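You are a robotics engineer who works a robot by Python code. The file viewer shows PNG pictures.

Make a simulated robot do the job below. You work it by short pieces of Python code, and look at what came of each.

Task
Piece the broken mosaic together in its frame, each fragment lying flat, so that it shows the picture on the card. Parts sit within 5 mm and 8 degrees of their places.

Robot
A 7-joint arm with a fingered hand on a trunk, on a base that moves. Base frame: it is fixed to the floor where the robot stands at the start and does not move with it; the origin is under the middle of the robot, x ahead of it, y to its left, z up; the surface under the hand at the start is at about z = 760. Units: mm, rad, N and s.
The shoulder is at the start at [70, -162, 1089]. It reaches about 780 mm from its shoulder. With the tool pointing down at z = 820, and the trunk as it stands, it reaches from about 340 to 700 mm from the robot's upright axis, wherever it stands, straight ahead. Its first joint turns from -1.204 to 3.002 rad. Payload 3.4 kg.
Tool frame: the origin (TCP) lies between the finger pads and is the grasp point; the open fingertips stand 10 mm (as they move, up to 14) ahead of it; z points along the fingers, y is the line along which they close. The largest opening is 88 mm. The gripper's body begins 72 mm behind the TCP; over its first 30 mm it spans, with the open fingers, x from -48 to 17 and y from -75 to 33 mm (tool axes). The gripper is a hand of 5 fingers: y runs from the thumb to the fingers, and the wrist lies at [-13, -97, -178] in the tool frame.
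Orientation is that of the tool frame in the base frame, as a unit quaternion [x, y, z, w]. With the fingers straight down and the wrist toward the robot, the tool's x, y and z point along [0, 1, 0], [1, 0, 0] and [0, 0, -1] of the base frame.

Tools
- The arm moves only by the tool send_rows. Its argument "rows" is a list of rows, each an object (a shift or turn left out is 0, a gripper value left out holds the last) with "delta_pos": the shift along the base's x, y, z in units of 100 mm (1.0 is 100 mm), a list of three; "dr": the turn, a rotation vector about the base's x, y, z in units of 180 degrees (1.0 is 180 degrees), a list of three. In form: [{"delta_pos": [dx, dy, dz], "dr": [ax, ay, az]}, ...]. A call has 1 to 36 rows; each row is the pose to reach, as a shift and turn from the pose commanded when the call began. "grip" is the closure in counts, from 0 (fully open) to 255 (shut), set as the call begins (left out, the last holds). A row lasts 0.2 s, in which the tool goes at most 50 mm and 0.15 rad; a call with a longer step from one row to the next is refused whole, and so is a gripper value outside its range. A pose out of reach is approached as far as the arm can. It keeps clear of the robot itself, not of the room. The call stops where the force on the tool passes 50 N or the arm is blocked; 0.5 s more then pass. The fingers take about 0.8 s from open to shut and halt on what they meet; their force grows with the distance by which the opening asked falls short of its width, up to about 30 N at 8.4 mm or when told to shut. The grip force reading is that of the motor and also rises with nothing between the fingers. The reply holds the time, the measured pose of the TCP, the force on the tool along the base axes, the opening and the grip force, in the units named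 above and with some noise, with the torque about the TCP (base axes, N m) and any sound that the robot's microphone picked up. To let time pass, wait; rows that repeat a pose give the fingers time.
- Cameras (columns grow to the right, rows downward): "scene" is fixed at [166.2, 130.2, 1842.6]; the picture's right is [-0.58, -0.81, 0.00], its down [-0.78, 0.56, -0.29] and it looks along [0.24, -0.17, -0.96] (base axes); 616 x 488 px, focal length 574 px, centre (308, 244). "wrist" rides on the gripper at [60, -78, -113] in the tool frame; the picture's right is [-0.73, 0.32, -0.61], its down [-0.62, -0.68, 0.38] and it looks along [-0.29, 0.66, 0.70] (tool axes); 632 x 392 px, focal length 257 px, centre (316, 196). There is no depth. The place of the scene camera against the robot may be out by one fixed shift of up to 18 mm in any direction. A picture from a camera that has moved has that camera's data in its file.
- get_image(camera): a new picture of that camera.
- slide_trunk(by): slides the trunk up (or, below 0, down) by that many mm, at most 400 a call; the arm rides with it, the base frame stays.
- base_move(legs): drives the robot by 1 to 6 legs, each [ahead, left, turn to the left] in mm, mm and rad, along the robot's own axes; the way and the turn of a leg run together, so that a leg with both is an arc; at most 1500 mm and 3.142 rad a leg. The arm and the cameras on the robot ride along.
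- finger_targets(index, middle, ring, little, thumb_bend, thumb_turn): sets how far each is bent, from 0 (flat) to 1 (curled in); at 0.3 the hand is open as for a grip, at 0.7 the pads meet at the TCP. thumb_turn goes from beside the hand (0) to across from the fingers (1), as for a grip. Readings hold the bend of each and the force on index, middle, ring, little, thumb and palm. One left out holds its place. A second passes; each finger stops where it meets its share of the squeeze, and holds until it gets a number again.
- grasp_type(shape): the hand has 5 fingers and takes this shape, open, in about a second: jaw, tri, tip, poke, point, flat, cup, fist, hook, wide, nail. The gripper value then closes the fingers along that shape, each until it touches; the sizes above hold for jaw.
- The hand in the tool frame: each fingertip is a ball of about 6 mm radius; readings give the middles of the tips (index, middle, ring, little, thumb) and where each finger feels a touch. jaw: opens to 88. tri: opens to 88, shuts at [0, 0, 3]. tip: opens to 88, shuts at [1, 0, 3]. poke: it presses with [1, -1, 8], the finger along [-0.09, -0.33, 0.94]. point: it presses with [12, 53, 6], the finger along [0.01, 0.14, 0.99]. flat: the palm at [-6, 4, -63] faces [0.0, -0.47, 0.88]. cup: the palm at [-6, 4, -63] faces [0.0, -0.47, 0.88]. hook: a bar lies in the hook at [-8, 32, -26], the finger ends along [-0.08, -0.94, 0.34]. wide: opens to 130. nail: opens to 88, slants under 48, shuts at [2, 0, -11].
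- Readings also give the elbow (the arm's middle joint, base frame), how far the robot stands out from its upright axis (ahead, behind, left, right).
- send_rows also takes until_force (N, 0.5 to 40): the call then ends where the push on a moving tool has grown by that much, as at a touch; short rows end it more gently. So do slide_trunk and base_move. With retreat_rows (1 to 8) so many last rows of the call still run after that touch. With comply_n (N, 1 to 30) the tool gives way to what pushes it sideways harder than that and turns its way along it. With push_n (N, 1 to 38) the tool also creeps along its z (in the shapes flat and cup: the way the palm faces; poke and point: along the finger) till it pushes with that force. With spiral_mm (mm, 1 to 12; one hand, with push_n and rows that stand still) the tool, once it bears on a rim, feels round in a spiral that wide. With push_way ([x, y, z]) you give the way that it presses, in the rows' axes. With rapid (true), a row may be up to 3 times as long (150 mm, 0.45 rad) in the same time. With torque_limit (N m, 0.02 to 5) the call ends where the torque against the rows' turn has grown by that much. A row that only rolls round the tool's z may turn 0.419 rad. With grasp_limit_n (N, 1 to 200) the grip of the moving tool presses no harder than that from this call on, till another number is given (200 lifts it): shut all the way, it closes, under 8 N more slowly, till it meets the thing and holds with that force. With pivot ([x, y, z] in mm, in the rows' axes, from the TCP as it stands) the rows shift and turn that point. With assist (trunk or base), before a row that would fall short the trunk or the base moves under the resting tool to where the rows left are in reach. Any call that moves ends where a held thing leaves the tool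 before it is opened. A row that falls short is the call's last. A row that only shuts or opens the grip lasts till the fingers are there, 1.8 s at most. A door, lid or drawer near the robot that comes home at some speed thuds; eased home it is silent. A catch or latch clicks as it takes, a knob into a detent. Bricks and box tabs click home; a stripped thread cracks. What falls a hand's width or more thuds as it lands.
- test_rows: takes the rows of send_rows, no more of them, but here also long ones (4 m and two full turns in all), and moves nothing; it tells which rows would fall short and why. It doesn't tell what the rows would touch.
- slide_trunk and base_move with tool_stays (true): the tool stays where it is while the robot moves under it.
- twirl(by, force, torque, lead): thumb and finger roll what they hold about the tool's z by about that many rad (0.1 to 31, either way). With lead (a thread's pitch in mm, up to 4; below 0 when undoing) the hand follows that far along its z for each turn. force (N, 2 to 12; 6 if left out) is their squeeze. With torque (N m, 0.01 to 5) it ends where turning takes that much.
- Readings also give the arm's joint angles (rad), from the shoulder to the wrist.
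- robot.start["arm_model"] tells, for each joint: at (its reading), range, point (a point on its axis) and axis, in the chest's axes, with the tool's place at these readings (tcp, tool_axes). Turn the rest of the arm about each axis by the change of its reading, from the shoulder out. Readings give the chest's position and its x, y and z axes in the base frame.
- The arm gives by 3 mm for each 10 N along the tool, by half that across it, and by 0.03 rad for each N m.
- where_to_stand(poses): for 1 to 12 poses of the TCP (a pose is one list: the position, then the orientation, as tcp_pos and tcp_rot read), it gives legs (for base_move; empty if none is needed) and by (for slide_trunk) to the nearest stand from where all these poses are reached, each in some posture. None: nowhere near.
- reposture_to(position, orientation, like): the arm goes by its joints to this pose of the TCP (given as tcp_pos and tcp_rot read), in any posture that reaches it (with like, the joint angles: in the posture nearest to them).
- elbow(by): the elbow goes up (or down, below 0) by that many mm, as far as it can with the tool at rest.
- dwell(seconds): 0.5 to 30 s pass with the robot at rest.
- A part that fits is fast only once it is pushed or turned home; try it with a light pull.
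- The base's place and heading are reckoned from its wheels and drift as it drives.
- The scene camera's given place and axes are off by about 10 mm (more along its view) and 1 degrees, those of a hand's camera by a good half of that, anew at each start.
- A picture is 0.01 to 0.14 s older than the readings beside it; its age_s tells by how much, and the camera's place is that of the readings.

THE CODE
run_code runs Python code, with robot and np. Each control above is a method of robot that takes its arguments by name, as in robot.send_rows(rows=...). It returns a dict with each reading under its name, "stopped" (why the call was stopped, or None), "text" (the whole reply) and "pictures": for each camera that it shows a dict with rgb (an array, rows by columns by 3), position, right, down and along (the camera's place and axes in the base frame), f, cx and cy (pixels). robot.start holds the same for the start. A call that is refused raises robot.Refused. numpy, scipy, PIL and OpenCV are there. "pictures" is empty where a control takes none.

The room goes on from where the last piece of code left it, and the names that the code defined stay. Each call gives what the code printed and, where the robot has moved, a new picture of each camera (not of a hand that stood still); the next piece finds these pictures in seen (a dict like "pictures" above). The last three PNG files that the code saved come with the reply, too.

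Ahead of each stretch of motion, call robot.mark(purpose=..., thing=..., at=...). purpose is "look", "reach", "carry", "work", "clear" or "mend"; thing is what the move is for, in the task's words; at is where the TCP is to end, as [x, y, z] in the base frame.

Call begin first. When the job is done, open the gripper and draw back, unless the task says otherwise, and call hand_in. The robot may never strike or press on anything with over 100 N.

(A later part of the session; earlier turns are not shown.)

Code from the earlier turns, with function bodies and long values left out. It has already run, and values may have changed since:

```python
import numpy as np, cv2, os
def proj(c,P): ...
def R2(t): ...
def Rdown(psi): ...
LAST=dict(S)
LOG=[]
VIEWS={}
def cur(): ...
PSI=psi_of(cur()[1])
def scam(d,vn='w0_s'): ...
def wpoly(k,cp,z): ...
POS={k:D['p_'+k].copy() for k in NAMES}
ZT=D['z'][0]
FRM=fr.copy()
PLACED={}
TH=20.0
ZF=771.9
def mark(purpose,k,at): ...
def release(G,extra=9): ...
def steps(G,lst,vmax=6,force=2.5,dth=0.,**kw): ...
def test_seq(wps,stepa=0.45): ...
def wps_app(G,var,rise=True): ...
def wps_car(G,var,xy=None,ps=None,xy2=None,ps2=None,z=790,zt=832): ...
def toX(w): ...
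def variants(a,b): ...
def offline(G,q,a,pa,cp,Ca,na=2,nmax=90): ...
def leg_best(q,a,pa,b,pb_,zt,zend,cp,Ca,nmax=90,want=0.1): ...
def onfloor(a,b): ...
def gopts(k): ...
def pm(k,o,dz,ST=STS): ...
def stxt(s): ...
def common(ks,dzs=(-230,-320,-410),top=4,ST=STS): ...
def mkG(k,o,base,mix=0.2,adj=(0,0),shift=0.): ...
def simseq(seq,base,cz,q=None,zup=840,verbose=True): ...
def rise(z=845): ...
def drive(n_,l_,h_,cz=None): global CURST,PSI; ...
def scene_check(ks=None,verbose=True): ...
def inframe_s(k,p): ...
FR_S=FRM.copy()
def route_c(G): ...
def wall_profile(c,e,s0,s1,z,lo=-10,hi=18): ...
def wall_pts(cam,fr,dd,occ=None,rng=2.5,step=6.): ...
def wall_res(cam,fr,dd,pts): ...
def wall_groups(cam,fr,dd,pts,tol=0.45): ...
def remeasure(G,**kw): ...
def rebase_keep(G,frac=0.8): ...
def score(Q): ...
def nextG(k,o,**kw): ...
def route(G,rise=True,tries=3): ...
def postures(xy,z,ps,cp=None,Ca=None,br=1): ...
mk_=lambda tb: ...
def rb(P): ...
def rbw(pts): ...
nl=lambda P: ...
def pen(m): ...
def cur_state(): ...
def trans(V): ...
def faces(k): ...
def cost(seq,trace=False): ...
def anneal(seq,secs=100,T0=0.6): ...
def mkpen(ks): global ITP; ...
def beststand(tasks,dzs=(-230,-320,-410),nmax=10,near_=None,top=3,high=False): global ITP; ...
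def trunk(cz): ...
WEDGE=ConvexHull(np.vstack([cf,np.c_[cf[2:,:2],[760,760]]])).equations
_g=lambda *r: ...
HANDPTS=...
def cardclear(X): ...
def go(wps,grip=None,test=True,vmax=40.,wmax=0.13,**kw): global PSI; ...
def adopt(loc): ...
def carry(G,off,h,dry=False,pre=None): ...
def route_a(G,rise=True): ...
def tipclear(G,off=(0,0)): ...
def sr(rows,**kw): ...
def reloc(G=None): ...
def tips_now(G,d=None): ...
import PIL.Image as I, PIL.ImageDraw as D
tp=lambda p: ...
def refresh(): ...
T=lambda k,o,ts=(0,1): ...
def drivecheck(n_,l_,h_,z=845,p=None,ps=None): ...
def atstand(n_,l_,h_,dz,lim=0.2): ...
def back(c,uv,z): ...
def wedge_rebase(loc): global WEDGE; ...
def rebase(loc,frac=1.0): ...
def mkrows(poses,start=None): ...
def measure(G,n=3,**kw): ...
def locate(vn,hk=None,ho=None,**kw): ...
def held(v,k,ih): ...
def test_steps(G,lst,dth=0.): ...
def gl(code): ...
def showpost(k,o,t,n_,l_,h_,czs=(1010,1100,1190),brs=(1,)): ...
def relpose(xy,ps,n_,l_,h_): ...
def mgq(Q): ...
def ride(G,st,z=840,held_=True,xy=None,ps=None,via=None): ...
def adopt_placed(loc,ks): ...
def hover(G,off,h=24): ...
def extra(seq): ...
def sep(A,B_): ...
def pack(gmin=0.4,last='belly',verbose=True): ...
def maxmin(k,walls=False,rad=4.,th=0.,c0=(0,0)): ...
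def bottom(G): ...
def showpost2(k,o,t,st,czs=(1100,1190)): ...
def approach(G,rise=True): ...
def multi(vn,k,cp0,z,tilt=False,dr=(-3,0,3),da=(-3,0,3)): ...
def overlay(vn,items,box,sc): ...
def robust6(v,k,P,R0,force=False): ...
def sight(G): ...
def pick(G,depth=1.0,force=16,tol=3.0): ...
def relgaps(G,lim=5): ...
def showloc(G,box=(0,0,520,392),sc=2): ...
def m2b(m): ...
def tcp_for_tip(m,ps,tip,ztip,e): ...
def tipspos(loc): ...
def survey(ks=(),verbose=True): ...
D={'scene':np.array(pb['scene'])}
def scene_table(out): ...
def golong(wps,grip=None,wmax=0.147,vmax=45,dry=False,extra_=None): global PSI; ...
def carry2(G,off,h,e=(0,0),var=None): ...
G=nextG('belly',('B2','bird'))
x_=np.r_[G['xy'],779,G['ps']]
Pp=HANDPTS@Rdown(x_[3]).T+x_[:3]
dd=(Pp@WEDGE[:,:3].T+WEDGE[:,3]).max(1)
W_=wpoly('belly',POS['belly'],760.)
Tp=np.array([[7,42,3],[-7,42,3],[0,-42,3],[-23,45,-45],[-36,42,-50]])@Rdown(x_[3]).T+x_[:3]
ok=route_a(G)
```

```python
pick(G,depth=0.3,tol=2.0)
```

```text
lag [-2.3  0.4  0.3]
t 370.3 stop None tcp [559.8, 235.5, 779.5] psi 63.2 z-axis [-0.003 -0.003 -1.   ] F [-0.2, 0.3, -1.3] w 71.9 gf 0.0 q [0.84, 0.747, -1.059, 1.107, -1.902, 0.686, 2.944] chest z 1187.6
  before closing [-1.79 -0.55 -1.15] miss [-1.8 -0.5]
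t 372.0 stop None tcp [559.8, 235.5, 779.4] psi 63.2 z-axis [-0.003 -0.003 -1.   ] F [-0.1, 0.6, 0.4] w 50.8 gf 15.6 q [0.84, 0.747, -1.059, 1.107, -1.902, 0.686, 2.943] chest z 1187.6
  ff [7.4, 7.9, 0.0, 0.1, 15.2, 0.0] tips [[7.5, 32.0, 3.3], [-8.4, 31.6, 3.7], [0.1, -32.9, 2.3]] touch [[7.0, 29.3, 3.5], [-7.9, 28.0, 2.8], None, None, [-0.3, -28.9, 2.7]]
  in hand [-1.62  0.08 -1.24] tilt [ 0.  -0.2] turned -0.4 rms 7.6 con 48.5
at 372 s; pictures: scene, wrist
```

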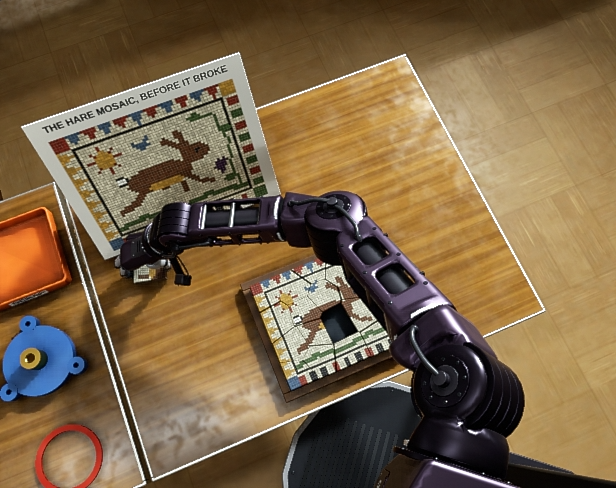

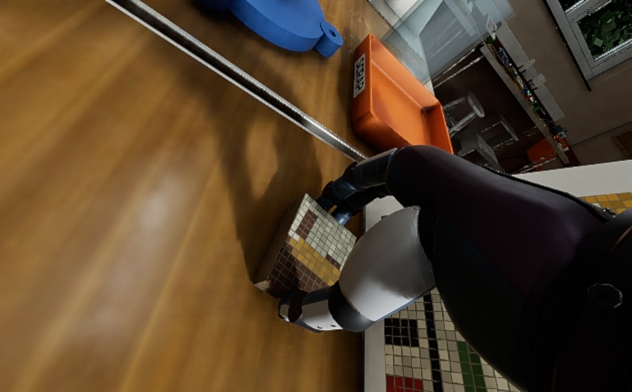

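```python
PLACED['L2']=PLACED['L2']+[-0.5,0,0]
offb=np.array([0.1,0.7])+R2(-FRM[2])@np.array([2.0,-0.5])
carry(G,offb,24); measure(G,co=4); relgaps(G); showloc(G)
```

```text
carry by None card clearance 25
   lag [1.1 0.9 0.4]
t 375.9 stop None tcp [282.5, -3.6, 815.1] psi 172.6 z-axis [-0.008  0.006 -1.   ] F [-0.4, 0.7, -0.2] w 51.2 gf 16.4 q [0.367, 1.395, -1.004, 2.059, -1.356, 1.232, 1.26] chest z 1186.4
  ff [6.7, 7.6, 0.0, 0.0, 14.1, 0.0] tips [[7.5, 32.0, 3.3], [-5.9, 31.5, 2.5], [0.1, -32.9, 2.3]] touch [[6.9, 28.7, 3.1], [-6.0, 27.7, 2.8], None, None, [-0.2, -30.1, 2.5]]
  loc e [-0.98 -0.71  0.29] [-0.06 -0.03 -0.11] sd [0.08 0.07 0.07] 0.04 T3:0.5 tail:0.1 bird:0.2 head:0.2 R1:0.1 L2:0.4 paw:0.3 R2:0.2 B3:0.2 cBR:0.2
  moved {'T3': ([-0.3, 0.0], -0.1), 'tail': ([-0.2, 0.1], -0.0), 'bird': ([-0.1, -0.1], 0.0), 'head': ([-0.0, -0.1], -0.1), 'R1': ([-0.0, 0.1], -0.1), 'L2': ([-0.0, -0.1], -0.4), 'paw': ([0.2, 0.1], -0.0), 'R2': ([0.2, 0.0], 0.1), 'B3': ([0.2, -0.0], 0.1), 'cBR': ([0.1, 0.0], -0.0)}
  held belly off 0.34 3.13 mm 0.46 deg over bed 24.42 tilt [-0.3  0.3] rms 7.6 sd [0.1  0.09 0.16]
  gaps {'B2': 4.55, 'bird': -0.56, 'B1': 5.63, 'head': 5.66, 'paw': 1.38, 'tail': 1.36, 'haunch': 2.57} in hand [-1.33 -0.2  -0.93]
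  at the neighbours top: [0.43 3.01] {'B2?': 4.43, 'bird': -0.5, 'paw': 1.18, 'tail': 1.37, 'haunch?': 2.66}
at 376 s; pictures: scene, wrist, a.png
```

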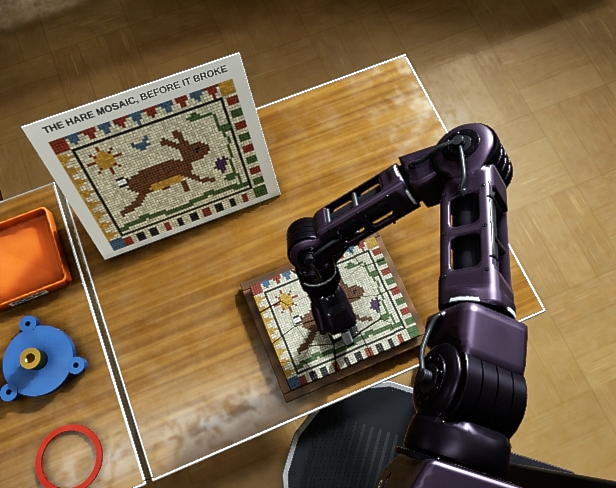

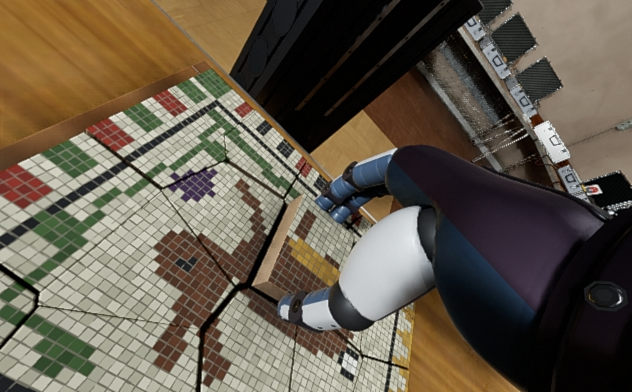

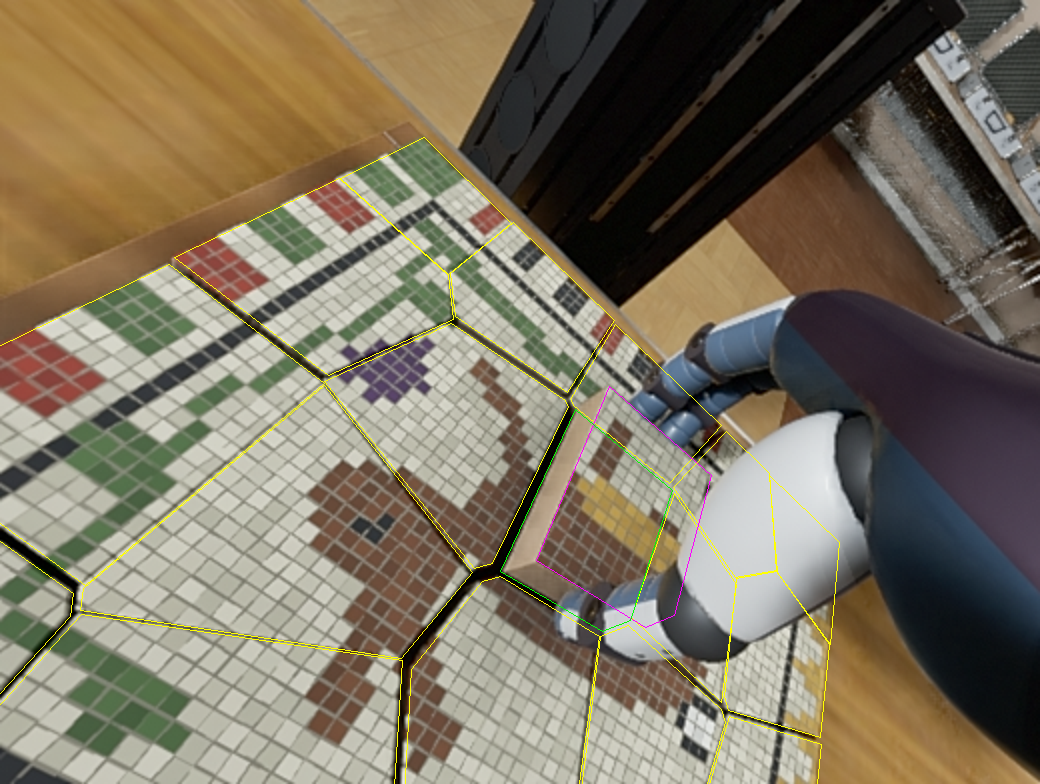

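```python
steps(G,[((0.1,0.8),21.8)],vmax=4,force=2.); measure(G,co=4); g=relgaps(G)
if min(g.values())>0.7:
    steps(G,[((0.1,0.7),11.5)],vmax=3.5,force=2.); measure(G,co=4); g=relgaps(G)
```

```text
lag [ 0.8 -0.5  0.4]
t 376.6 stop None tcp [281.0, -3.4, 812.9] psi 172.6 z-axis [ 0.001 -0.002 -1.   ] F [-0.5, 0.1, -0.2] w 51.2 gf 16.0 q [0.365, 1.389, -1.007, 2.065, -1.375, 1.225, 1.276] chest z 1186.4
   no fit bird (np.float32(21.4), 49.4)
  loc e [-1.3  -0.19 -0.15] [ 0.15  0.08 -0.15] sd [0.08 0.08 0.08] 0.04 T3:0.2 tail:0.7 head:0.5 R1:0.3 L2:0.5 paw:0.3 R2:0.1 B3:0.2 cBR:0.2
  moved {'T3': ([-0.2, -0.0], -0.1), 'tail': ([-0.2, 0.2], -0.0), 'head': ([-0.0, -0.1], -0.1), 'R1': ([0.0, 0.0], -0.1), 'L2': ([-0.0, 0.0], -0.3), 'paw': ([0.2, 0.0], -0.1), 'R2': ([0.2, -0.0], -0.0), 'B3': ([0.1, -0.1], -0.0), 'cBR': ([0.1, -0.0], -0.1)}
  held belly off -0.05 1.22 mm 0.43 deg over bed 21.74 tilt [-0.4 -0.1] rms 7.8 sd [0.1  0.09 0.16]
  gaps {'B2': 2.66, 'bird': 1.31, 'B1': 3.7, 'paw': 2.01, 'tail': 2.42, 'haunch': 2.06} in hand [-1.34 -0.23 -0.9 ]
  at the neighbours top: [0.1  1.26] {'B2?': 2.69, 'bird?': 1.28, 'B1?': 3.78, 'paw': 1.76, 'tail': 2.45, 'haunch?': 2.21}
   lag [ 0.9 -1.5 -0.1]
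t 377.7 stop None tcp [281.3, -5.0, 802.6] psi 172.0 z-axis [ 0.  0. -1.] F [0.2, -0.5, 0.1] w 50.4 gf 15.7 q [0.349, 1.374, -1.018, 2.037, -1.386, 1.208, 1.26] chest z 1186.4
  loc e [-1.61  0.36 -0.44] [0.07 0.09 0.02] sd [0.08 0.08 0.08] 0.05 tail:0.6 bird:27.0 head:0.4 R1:0.2 L2:0.4 paw:0.3 R2:0.2 B3:0.2 cBR:0.2
  moved {'tail': ([-0.2, 0.2], -0.0), 'bird': ([-0.2, -0.4], 0.0), 'head': ([-0.0, -0.0], -0.1), 'R1': ([0.0, 0.1], -0.1), 'L2': ([-0.1, 0.1], -0.4), 'paw': ([0.1, -0.0], -0.2), 'R2': ([0.2, 0.0], 0.0), 'B3': ([0.1, 0.0], 0.0), 'cBR': ([0.1, 0.0], -0.1)}
  held belly off 0.96 1.45 mm -1.43 deg over bed 11.34 tilt [-0.7 -0.3] rms 7.6 sd [0.1  0.09 0.16]
  gaps {'B3': 5.49, 'B2': 2.04, 'bird': 1.21, 'B1': 4.61, 'head': 5.94, 'paw': 0.45, 'tail': 2.96, 'haunch': 3.55} in hand [-1.37 -0.26 -1.08]
  at the neighbours top: [1.1 1.5] {'B2?': 2.09, 'bird': 0.98, 'B1?': 4.7, 'paw': 0.49, 'tail': 2.98, 'haunch?': 3.69}
at 378 s; pictures: scene, wrist
```

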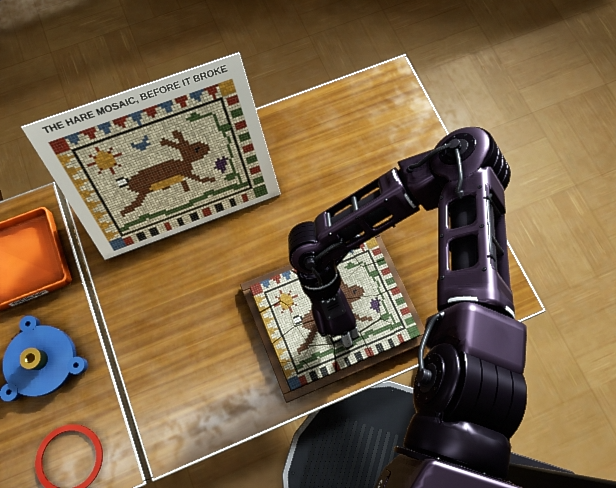

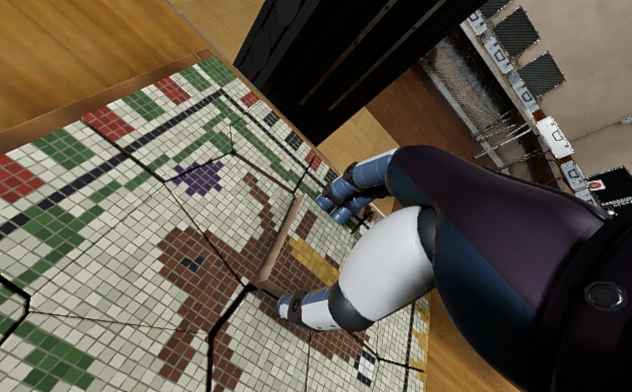

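```python
release(G,extra=8); showloc(G); print(LAST['text'][:400])
```

```text
t 379.1 stop None tcp [281.4, -4.9, 803.0] psi 172.0 z-axis [ 0.  0. -1.] F [0.3, 0.2, -0.6] w 65.9 gf 0.1 q [0.349, 1.374, -1.018, 2.039, -1.386, 1.208, 1.262] chest z 1186.4
  ff [0.0, 0.0, 0.1, 0.1, 0.1, 0.1] tips [[6.6, 39.4, 3.7], [-7.9, 39.4, 4.7], [0.1, -39.9, 1.7]] touch None
   no fit tail (np.float32(27.9), 58.2)
  loc e [-1.73  0.27 -0.52] [0.08 0.08 0.03] sd [0.09 0.08 0.08] 0.05 bird:72.5 head:0.2 R1:0.2 L2:0.4 paw:0.2 R2:0.1 B2:0.1 B3:0.2 cBR:0.1
  moved {'bird': ([-0.1, -0.1], -0.0), 'head': ([-0.1, -0.0], -0.1), 'R1': ([-0.0, 0.1], -0.0), 'L2': ([-0.1, 0.0], -0.3), 'paw': ([0.1, -0.0], -0.2), 'R2': ([0.2, 0.0], 0.0), 'B2': ([-0.0, -0.0], -0.0), 'B3': ([0.1, -0.0], 0.0), 'cBR': ([0.0, -0.0], -0.1)}
  held belly off 1.19 2.74 mm 0.31 deg over bed 0.15 tilt [-0.   0.1] rms 7.9 sd [0.08 0.07 0.14]
  gaps {'B2': 4.05, 'bird': -0.03, 'B1': 5.54, 'head': 4.78, 'paw': 0.65, 'tail': 2.26, 'haunch': 3.44}
time_s: 379.1
tcp_pos: [281.4, -4.9, 803.0]
tcp_rot: [-0.656, 0.755, 0.0, 0.0]
contact_force: [0.3, 0.2, -0.6]
mean force: [-0.32, -0.03, -0.17]
ft_torque: [0.01, -0.02, 0.02]
width: 65.9
grasp_force: 0.1
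shape: tri
bend: [0.4, 0.4, 0.95, 0.97, 0.41, 0.98]
finger forces: [0.0, 0.0, 0.1, 0.1, 0.1, 0.1]
fingertips: [[6.6, 39.4, 3.7], [-7.9, 39.4, 4.7], [-21.5, -6.5, -46.9], [-30.7, -6.4, -53.4], [0.
at 379 s; pictures: scene, wrist, a.png
```

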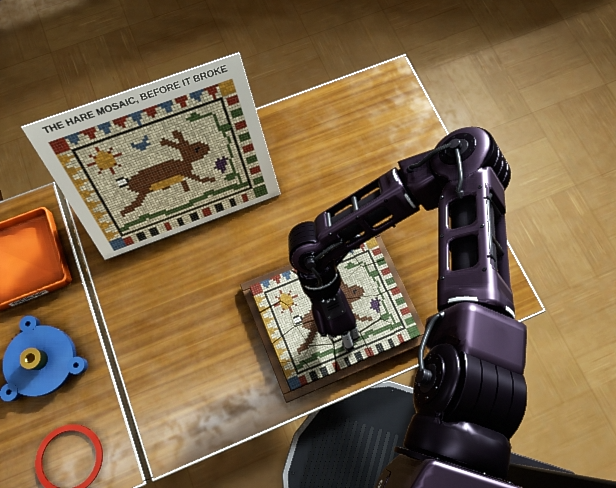

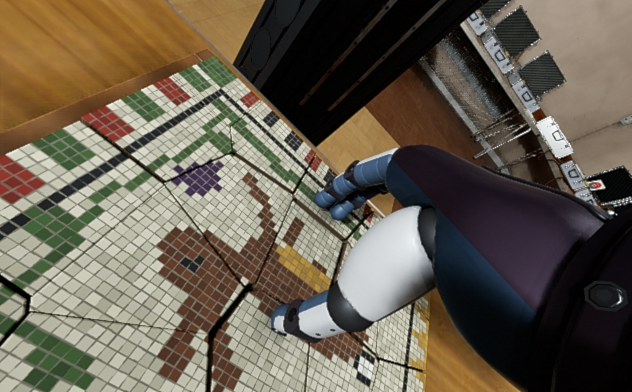

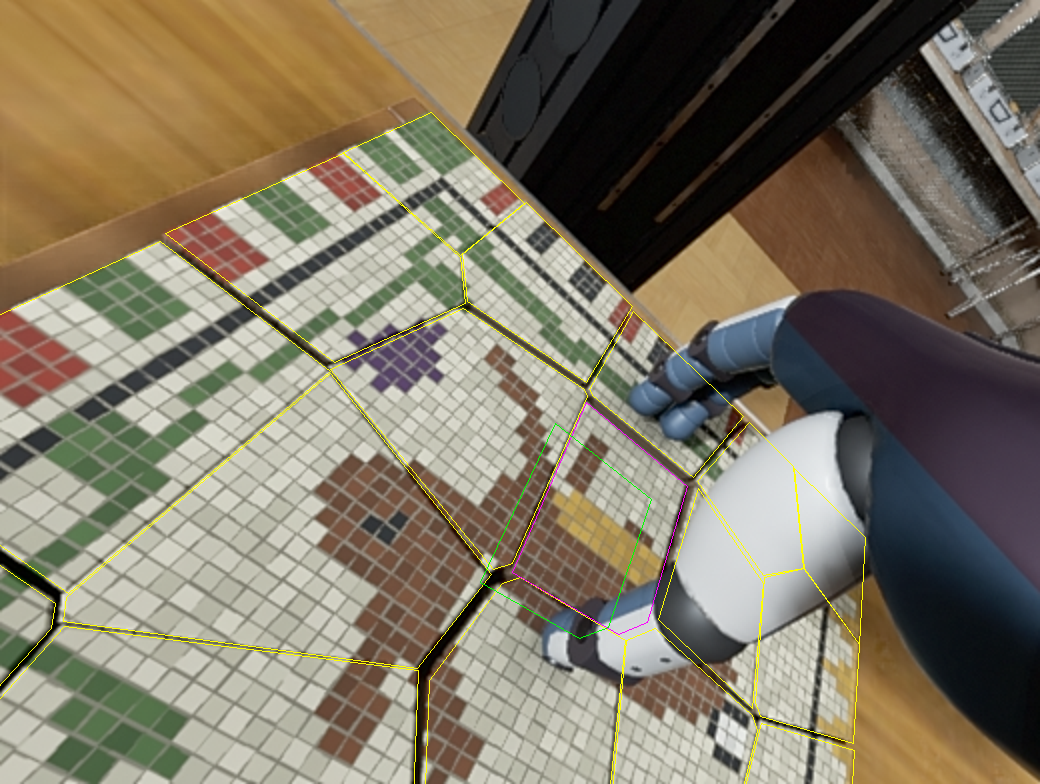

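```python
p,R=cur(); end=(250.,-250.,890.)
w=[((p[0],p[1],850),PSI),(end,PSI+np.radians(10))]
print(test_seq(w)[:80])
mark('clear','belly',end)
go([((p[0],p[1],825),PSI)],vmax=30,test=False)
go([((p[0],p[1]-20,860),PSI),(end,PSI+np.radians(10))],vmax=45,grip=0)
res=scene_table(scene_check(verbose=False))
print({k:round(float(np.hypot(*d_[:2])),1) for k,d_ in res.items()})
s_=VIEWS['cur_s']; c_s=scam(D,'cur_s')
gx,gy=np.meshgrid(np.arange(-150,150,0.3),np.arange(125,-125,-0.3)); Wp=np.c_[np.stack([gx.ravel(),gy.ravel()],-1)@R2(FR_S[2]).T+FR_S[:2],np.full(gx.size,ZF+TH)]
uv=proj(c_s,Wp).astype(np.float32).reshape(*gx.shape,2)
I.fromarray(np.clip(cv2.remap(np.asarray(s_['rgb'],np.float32),uv[...,0],uv[...,1],cv2.INTER_CUBIC),0,255).astype(np.uint8)).save('a.png')
I.fromarray(np.clip(s_['rgb'],0,255).astype(np.uint8)).crop((10,40,450,410)).resize((1320,1110),I.BICUBIC).save('b.png')
```

```text
every row is in reach
fingertips at the last pose, as now bent (base frame): [[2
   lag [-2.3  0.3  1.1]
t 380.1 stop None tcp [279.1, -4.6, 826.1] psi 172.0 z-axis [ 0.  0. -1.] F [-0.3, 1.5, -0.1] w 65.9 gf 0.0 q [0.368, 1.422, -0.995, 2.107, -1.354, 1.223, 1.297] chest z 1186.3
   lag [ 1.7  0.8 -0.7]
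t 382.7 stop None tcp [251.7, -249.2, 889.3] psi -177.9 z-axis [-0.001 -0.001 -1.   ] F [0.4, -1.0, 0.4] w 87.9 gf 0.0 q [0.318, 2.079, -1.497, 2.042, -1.058, 0.993, 0.241] chest z 1188.7
shift [ 0.04 -0.73] scale -0.0020 turn 0.18
cBL    scene  -0.5  -1.4   0.8 | aligned  -1.0  -0.5 | wrist  -0.8  -0.5   0.6
cBR    scene   1.2  -0.6   0.0 | aligned   1.1  -0.3 | wrist   1.1  -0.4   0.0
T2     scene   0.9   0.5   0.1 | aligned   1.1   1.4 | wrist   1.0   1.4  -0.3
L2     scene  -0.5  -2.3  -0.1 | aligned  -0.8  -1.4 | wrist  -0.8  -1.4   0.2
cTL    scene  -1.3   0.1   0.2 | aligned  -1.3   1.3 | wrist  -1.3   1.4   0.1
T1     scene  -2.0   0.3   0.4 | aligned  -2.0   1.3 | wrist  -1.8   1.3   0.4
R2     scene   1.1  -1.2   0.1 | aligned   1.1  -0.9 | wrist   1.1  -1.0  -0.1
cTR    scene   0.8   0.6   0.1 | aligned   1.2   1.2 | wrist   1.0   1.3  -0.1
B3     scene   2.0  -1.8   0.1 | aligned   1.8  -1.4 | wrist   1.9  -1.5  -0.0
B2     scene   1.2  -1.3   1.3 | aligned   0.9  -0.7 | wrist   1.0  -0.8   1.1
T3     scene   0.8  -0.5  -0.0 | aligned   1.1   0.2 | wrist   0.9   0.4  -0.1
L1     scene  -1.4  -1.8  -0.1 | aligned  -1.5  -0.7 | wrist  -1.6  -0.5  -0.2
R1     scene   0.2  -0.2  -0.5 | aligned   0.4   0.3 | wrist   0.3   0.3  -0.5
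bird   scene  -1.7   0.9  -0.2 | aligned  -1.7   1.7 | wrist  -1.7   1.8  -0.4
B1     scene  -0.6  -1.8  -0.1 | aligned  -1.0  -1.0 | wrist  -1.0  -1.0  -0.4
head   scene   0.8   0.2  -0.4 | aligned   0.9   0.8 | wrist   0.9   0.9  -0.5
paw    scene   1.4   0.3  -0.2 | aligned   1.3   0.9 | wrist   1.3   0.7   0.0
tail   scene  -1.7   0.9   0.2 | aligned  -1.8   1.8 | wrist  -1.5   2.0   0.1
haunch scene  -1.4  -0.3  -1.1 | aligned  -1.6   0.6 | wrist  -1.7   0.5  -1.2
belly  scene   1.2   2.1   0.5 | aligned   1.1   2.8 | wrist   1.2   2.7   0.3
not seen []
{'cBL': 1.1, 'cBR': 1.2, 'T2': 1.8, 'L2': 1.6, 'cTL': 1.9, 'T1': 2.4, 'R2': 1.4, 'cTR': 1.7, 'B3': 2.3, 'B2': 1.2, 'T3': 1.1, 'L1': 1.7, 'R1': 0.5, 'bird': 2.4, 'B1': 1.4, 'head': 1.2, 'paw': 1.6, 'tail': 2.5, 'haunch': 1.7, 'belly': 3.0}
at 383 s; pictures: scene, wrist, a.png, b.png
```

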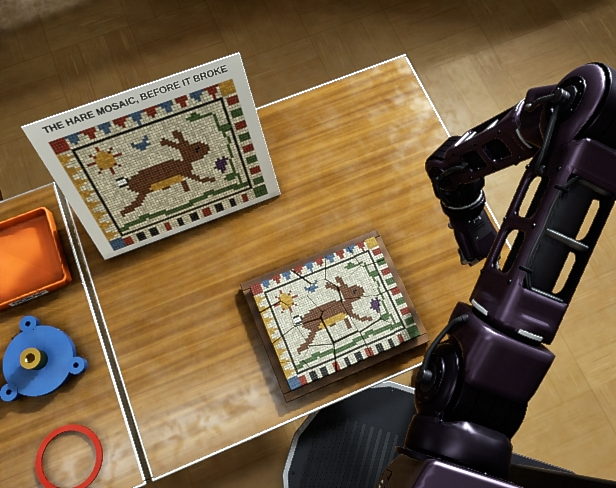

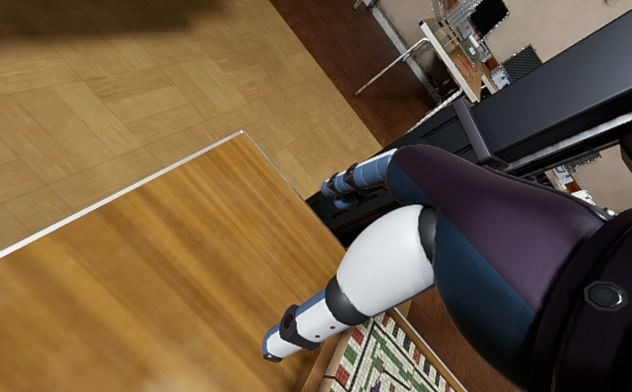

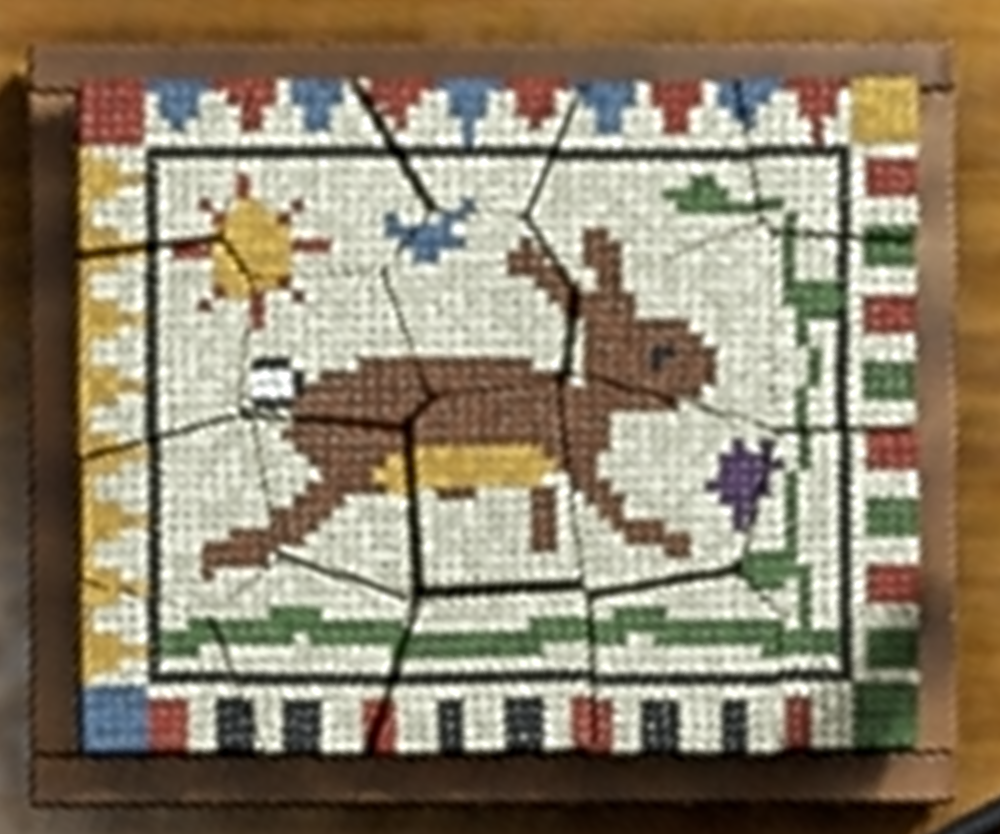

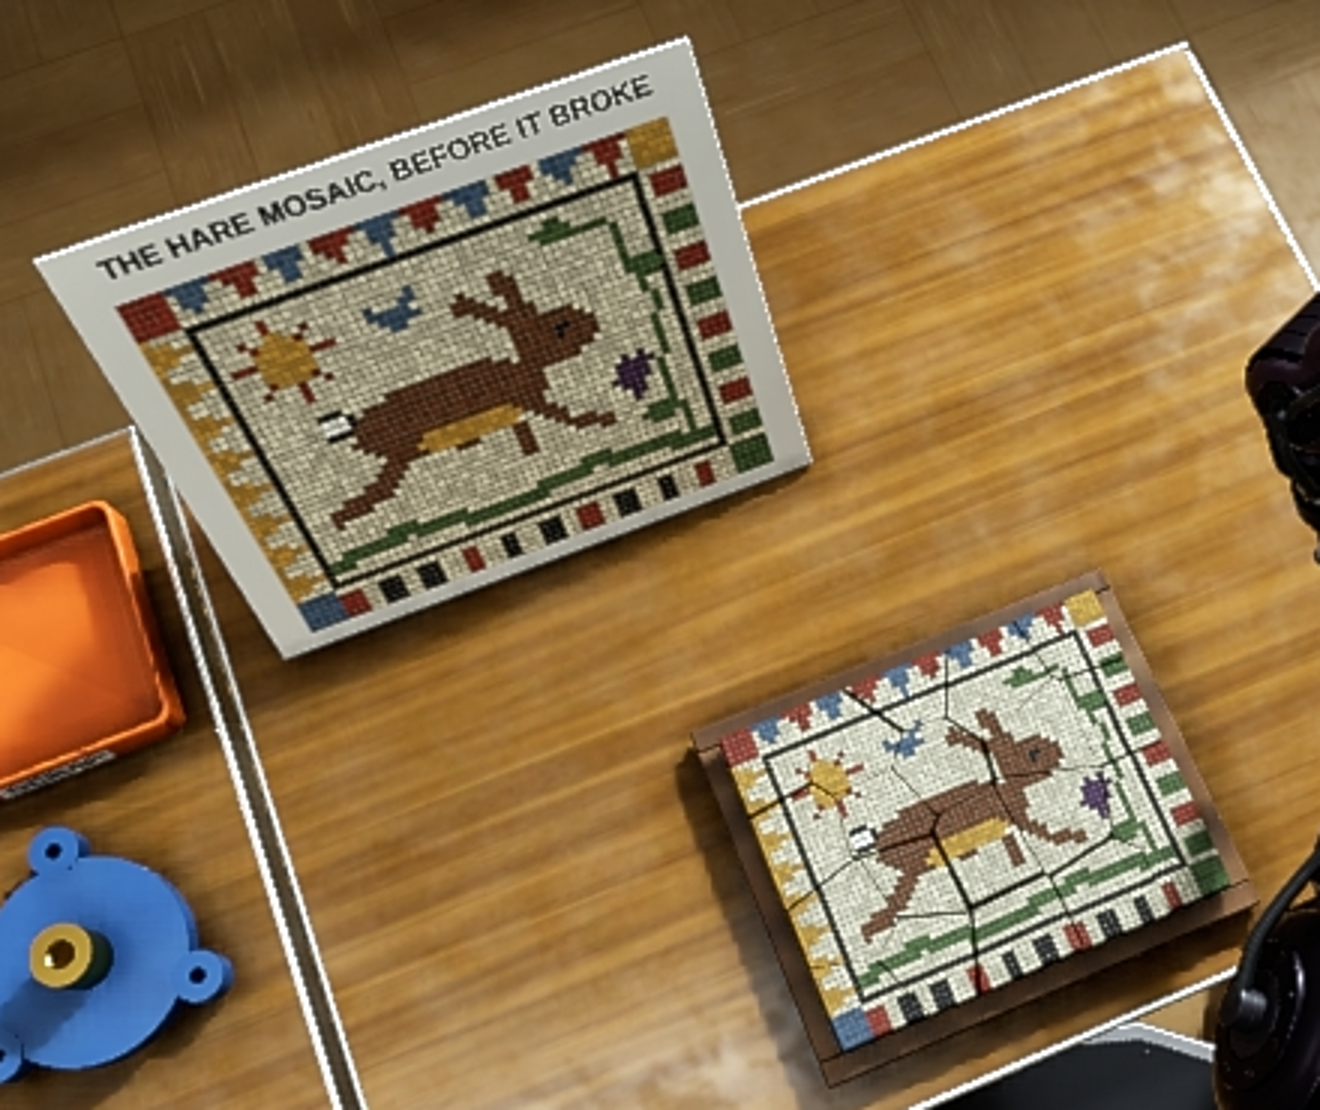

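```python
keys=set().union(*[set(l) for l in LOG]); print([k for k in keys if 'sound' in k.lower() or 'hear' in k.lower()])
print([(l['time_s'],ln) for l in LOG for ln in l['text'].split('\n') if any(w_ in ln.lower() for w_ in ('sound','thud','click','crack','bump'))])
print('largest force',max((round(float(np.linalg.norm(l['contact_force'])),1),l['time_s']) for l in LOG))
print({str(l['stopped'])[:70] for l in LOG})
```

```text
[]
[]
largest force (2.9, 143.8)
{'stopped in row 2: the force on the tool changed by as much as was aske', 'stopped in row 1: the force on the tool changed by as much as was aske', 'stopped in row 3: the force on the tool changed by as much as was aske', 'None'}
at 383 s; pictures: none, as the robot has not moved
```

Request:
hand_in()

```text
Handed in.
```

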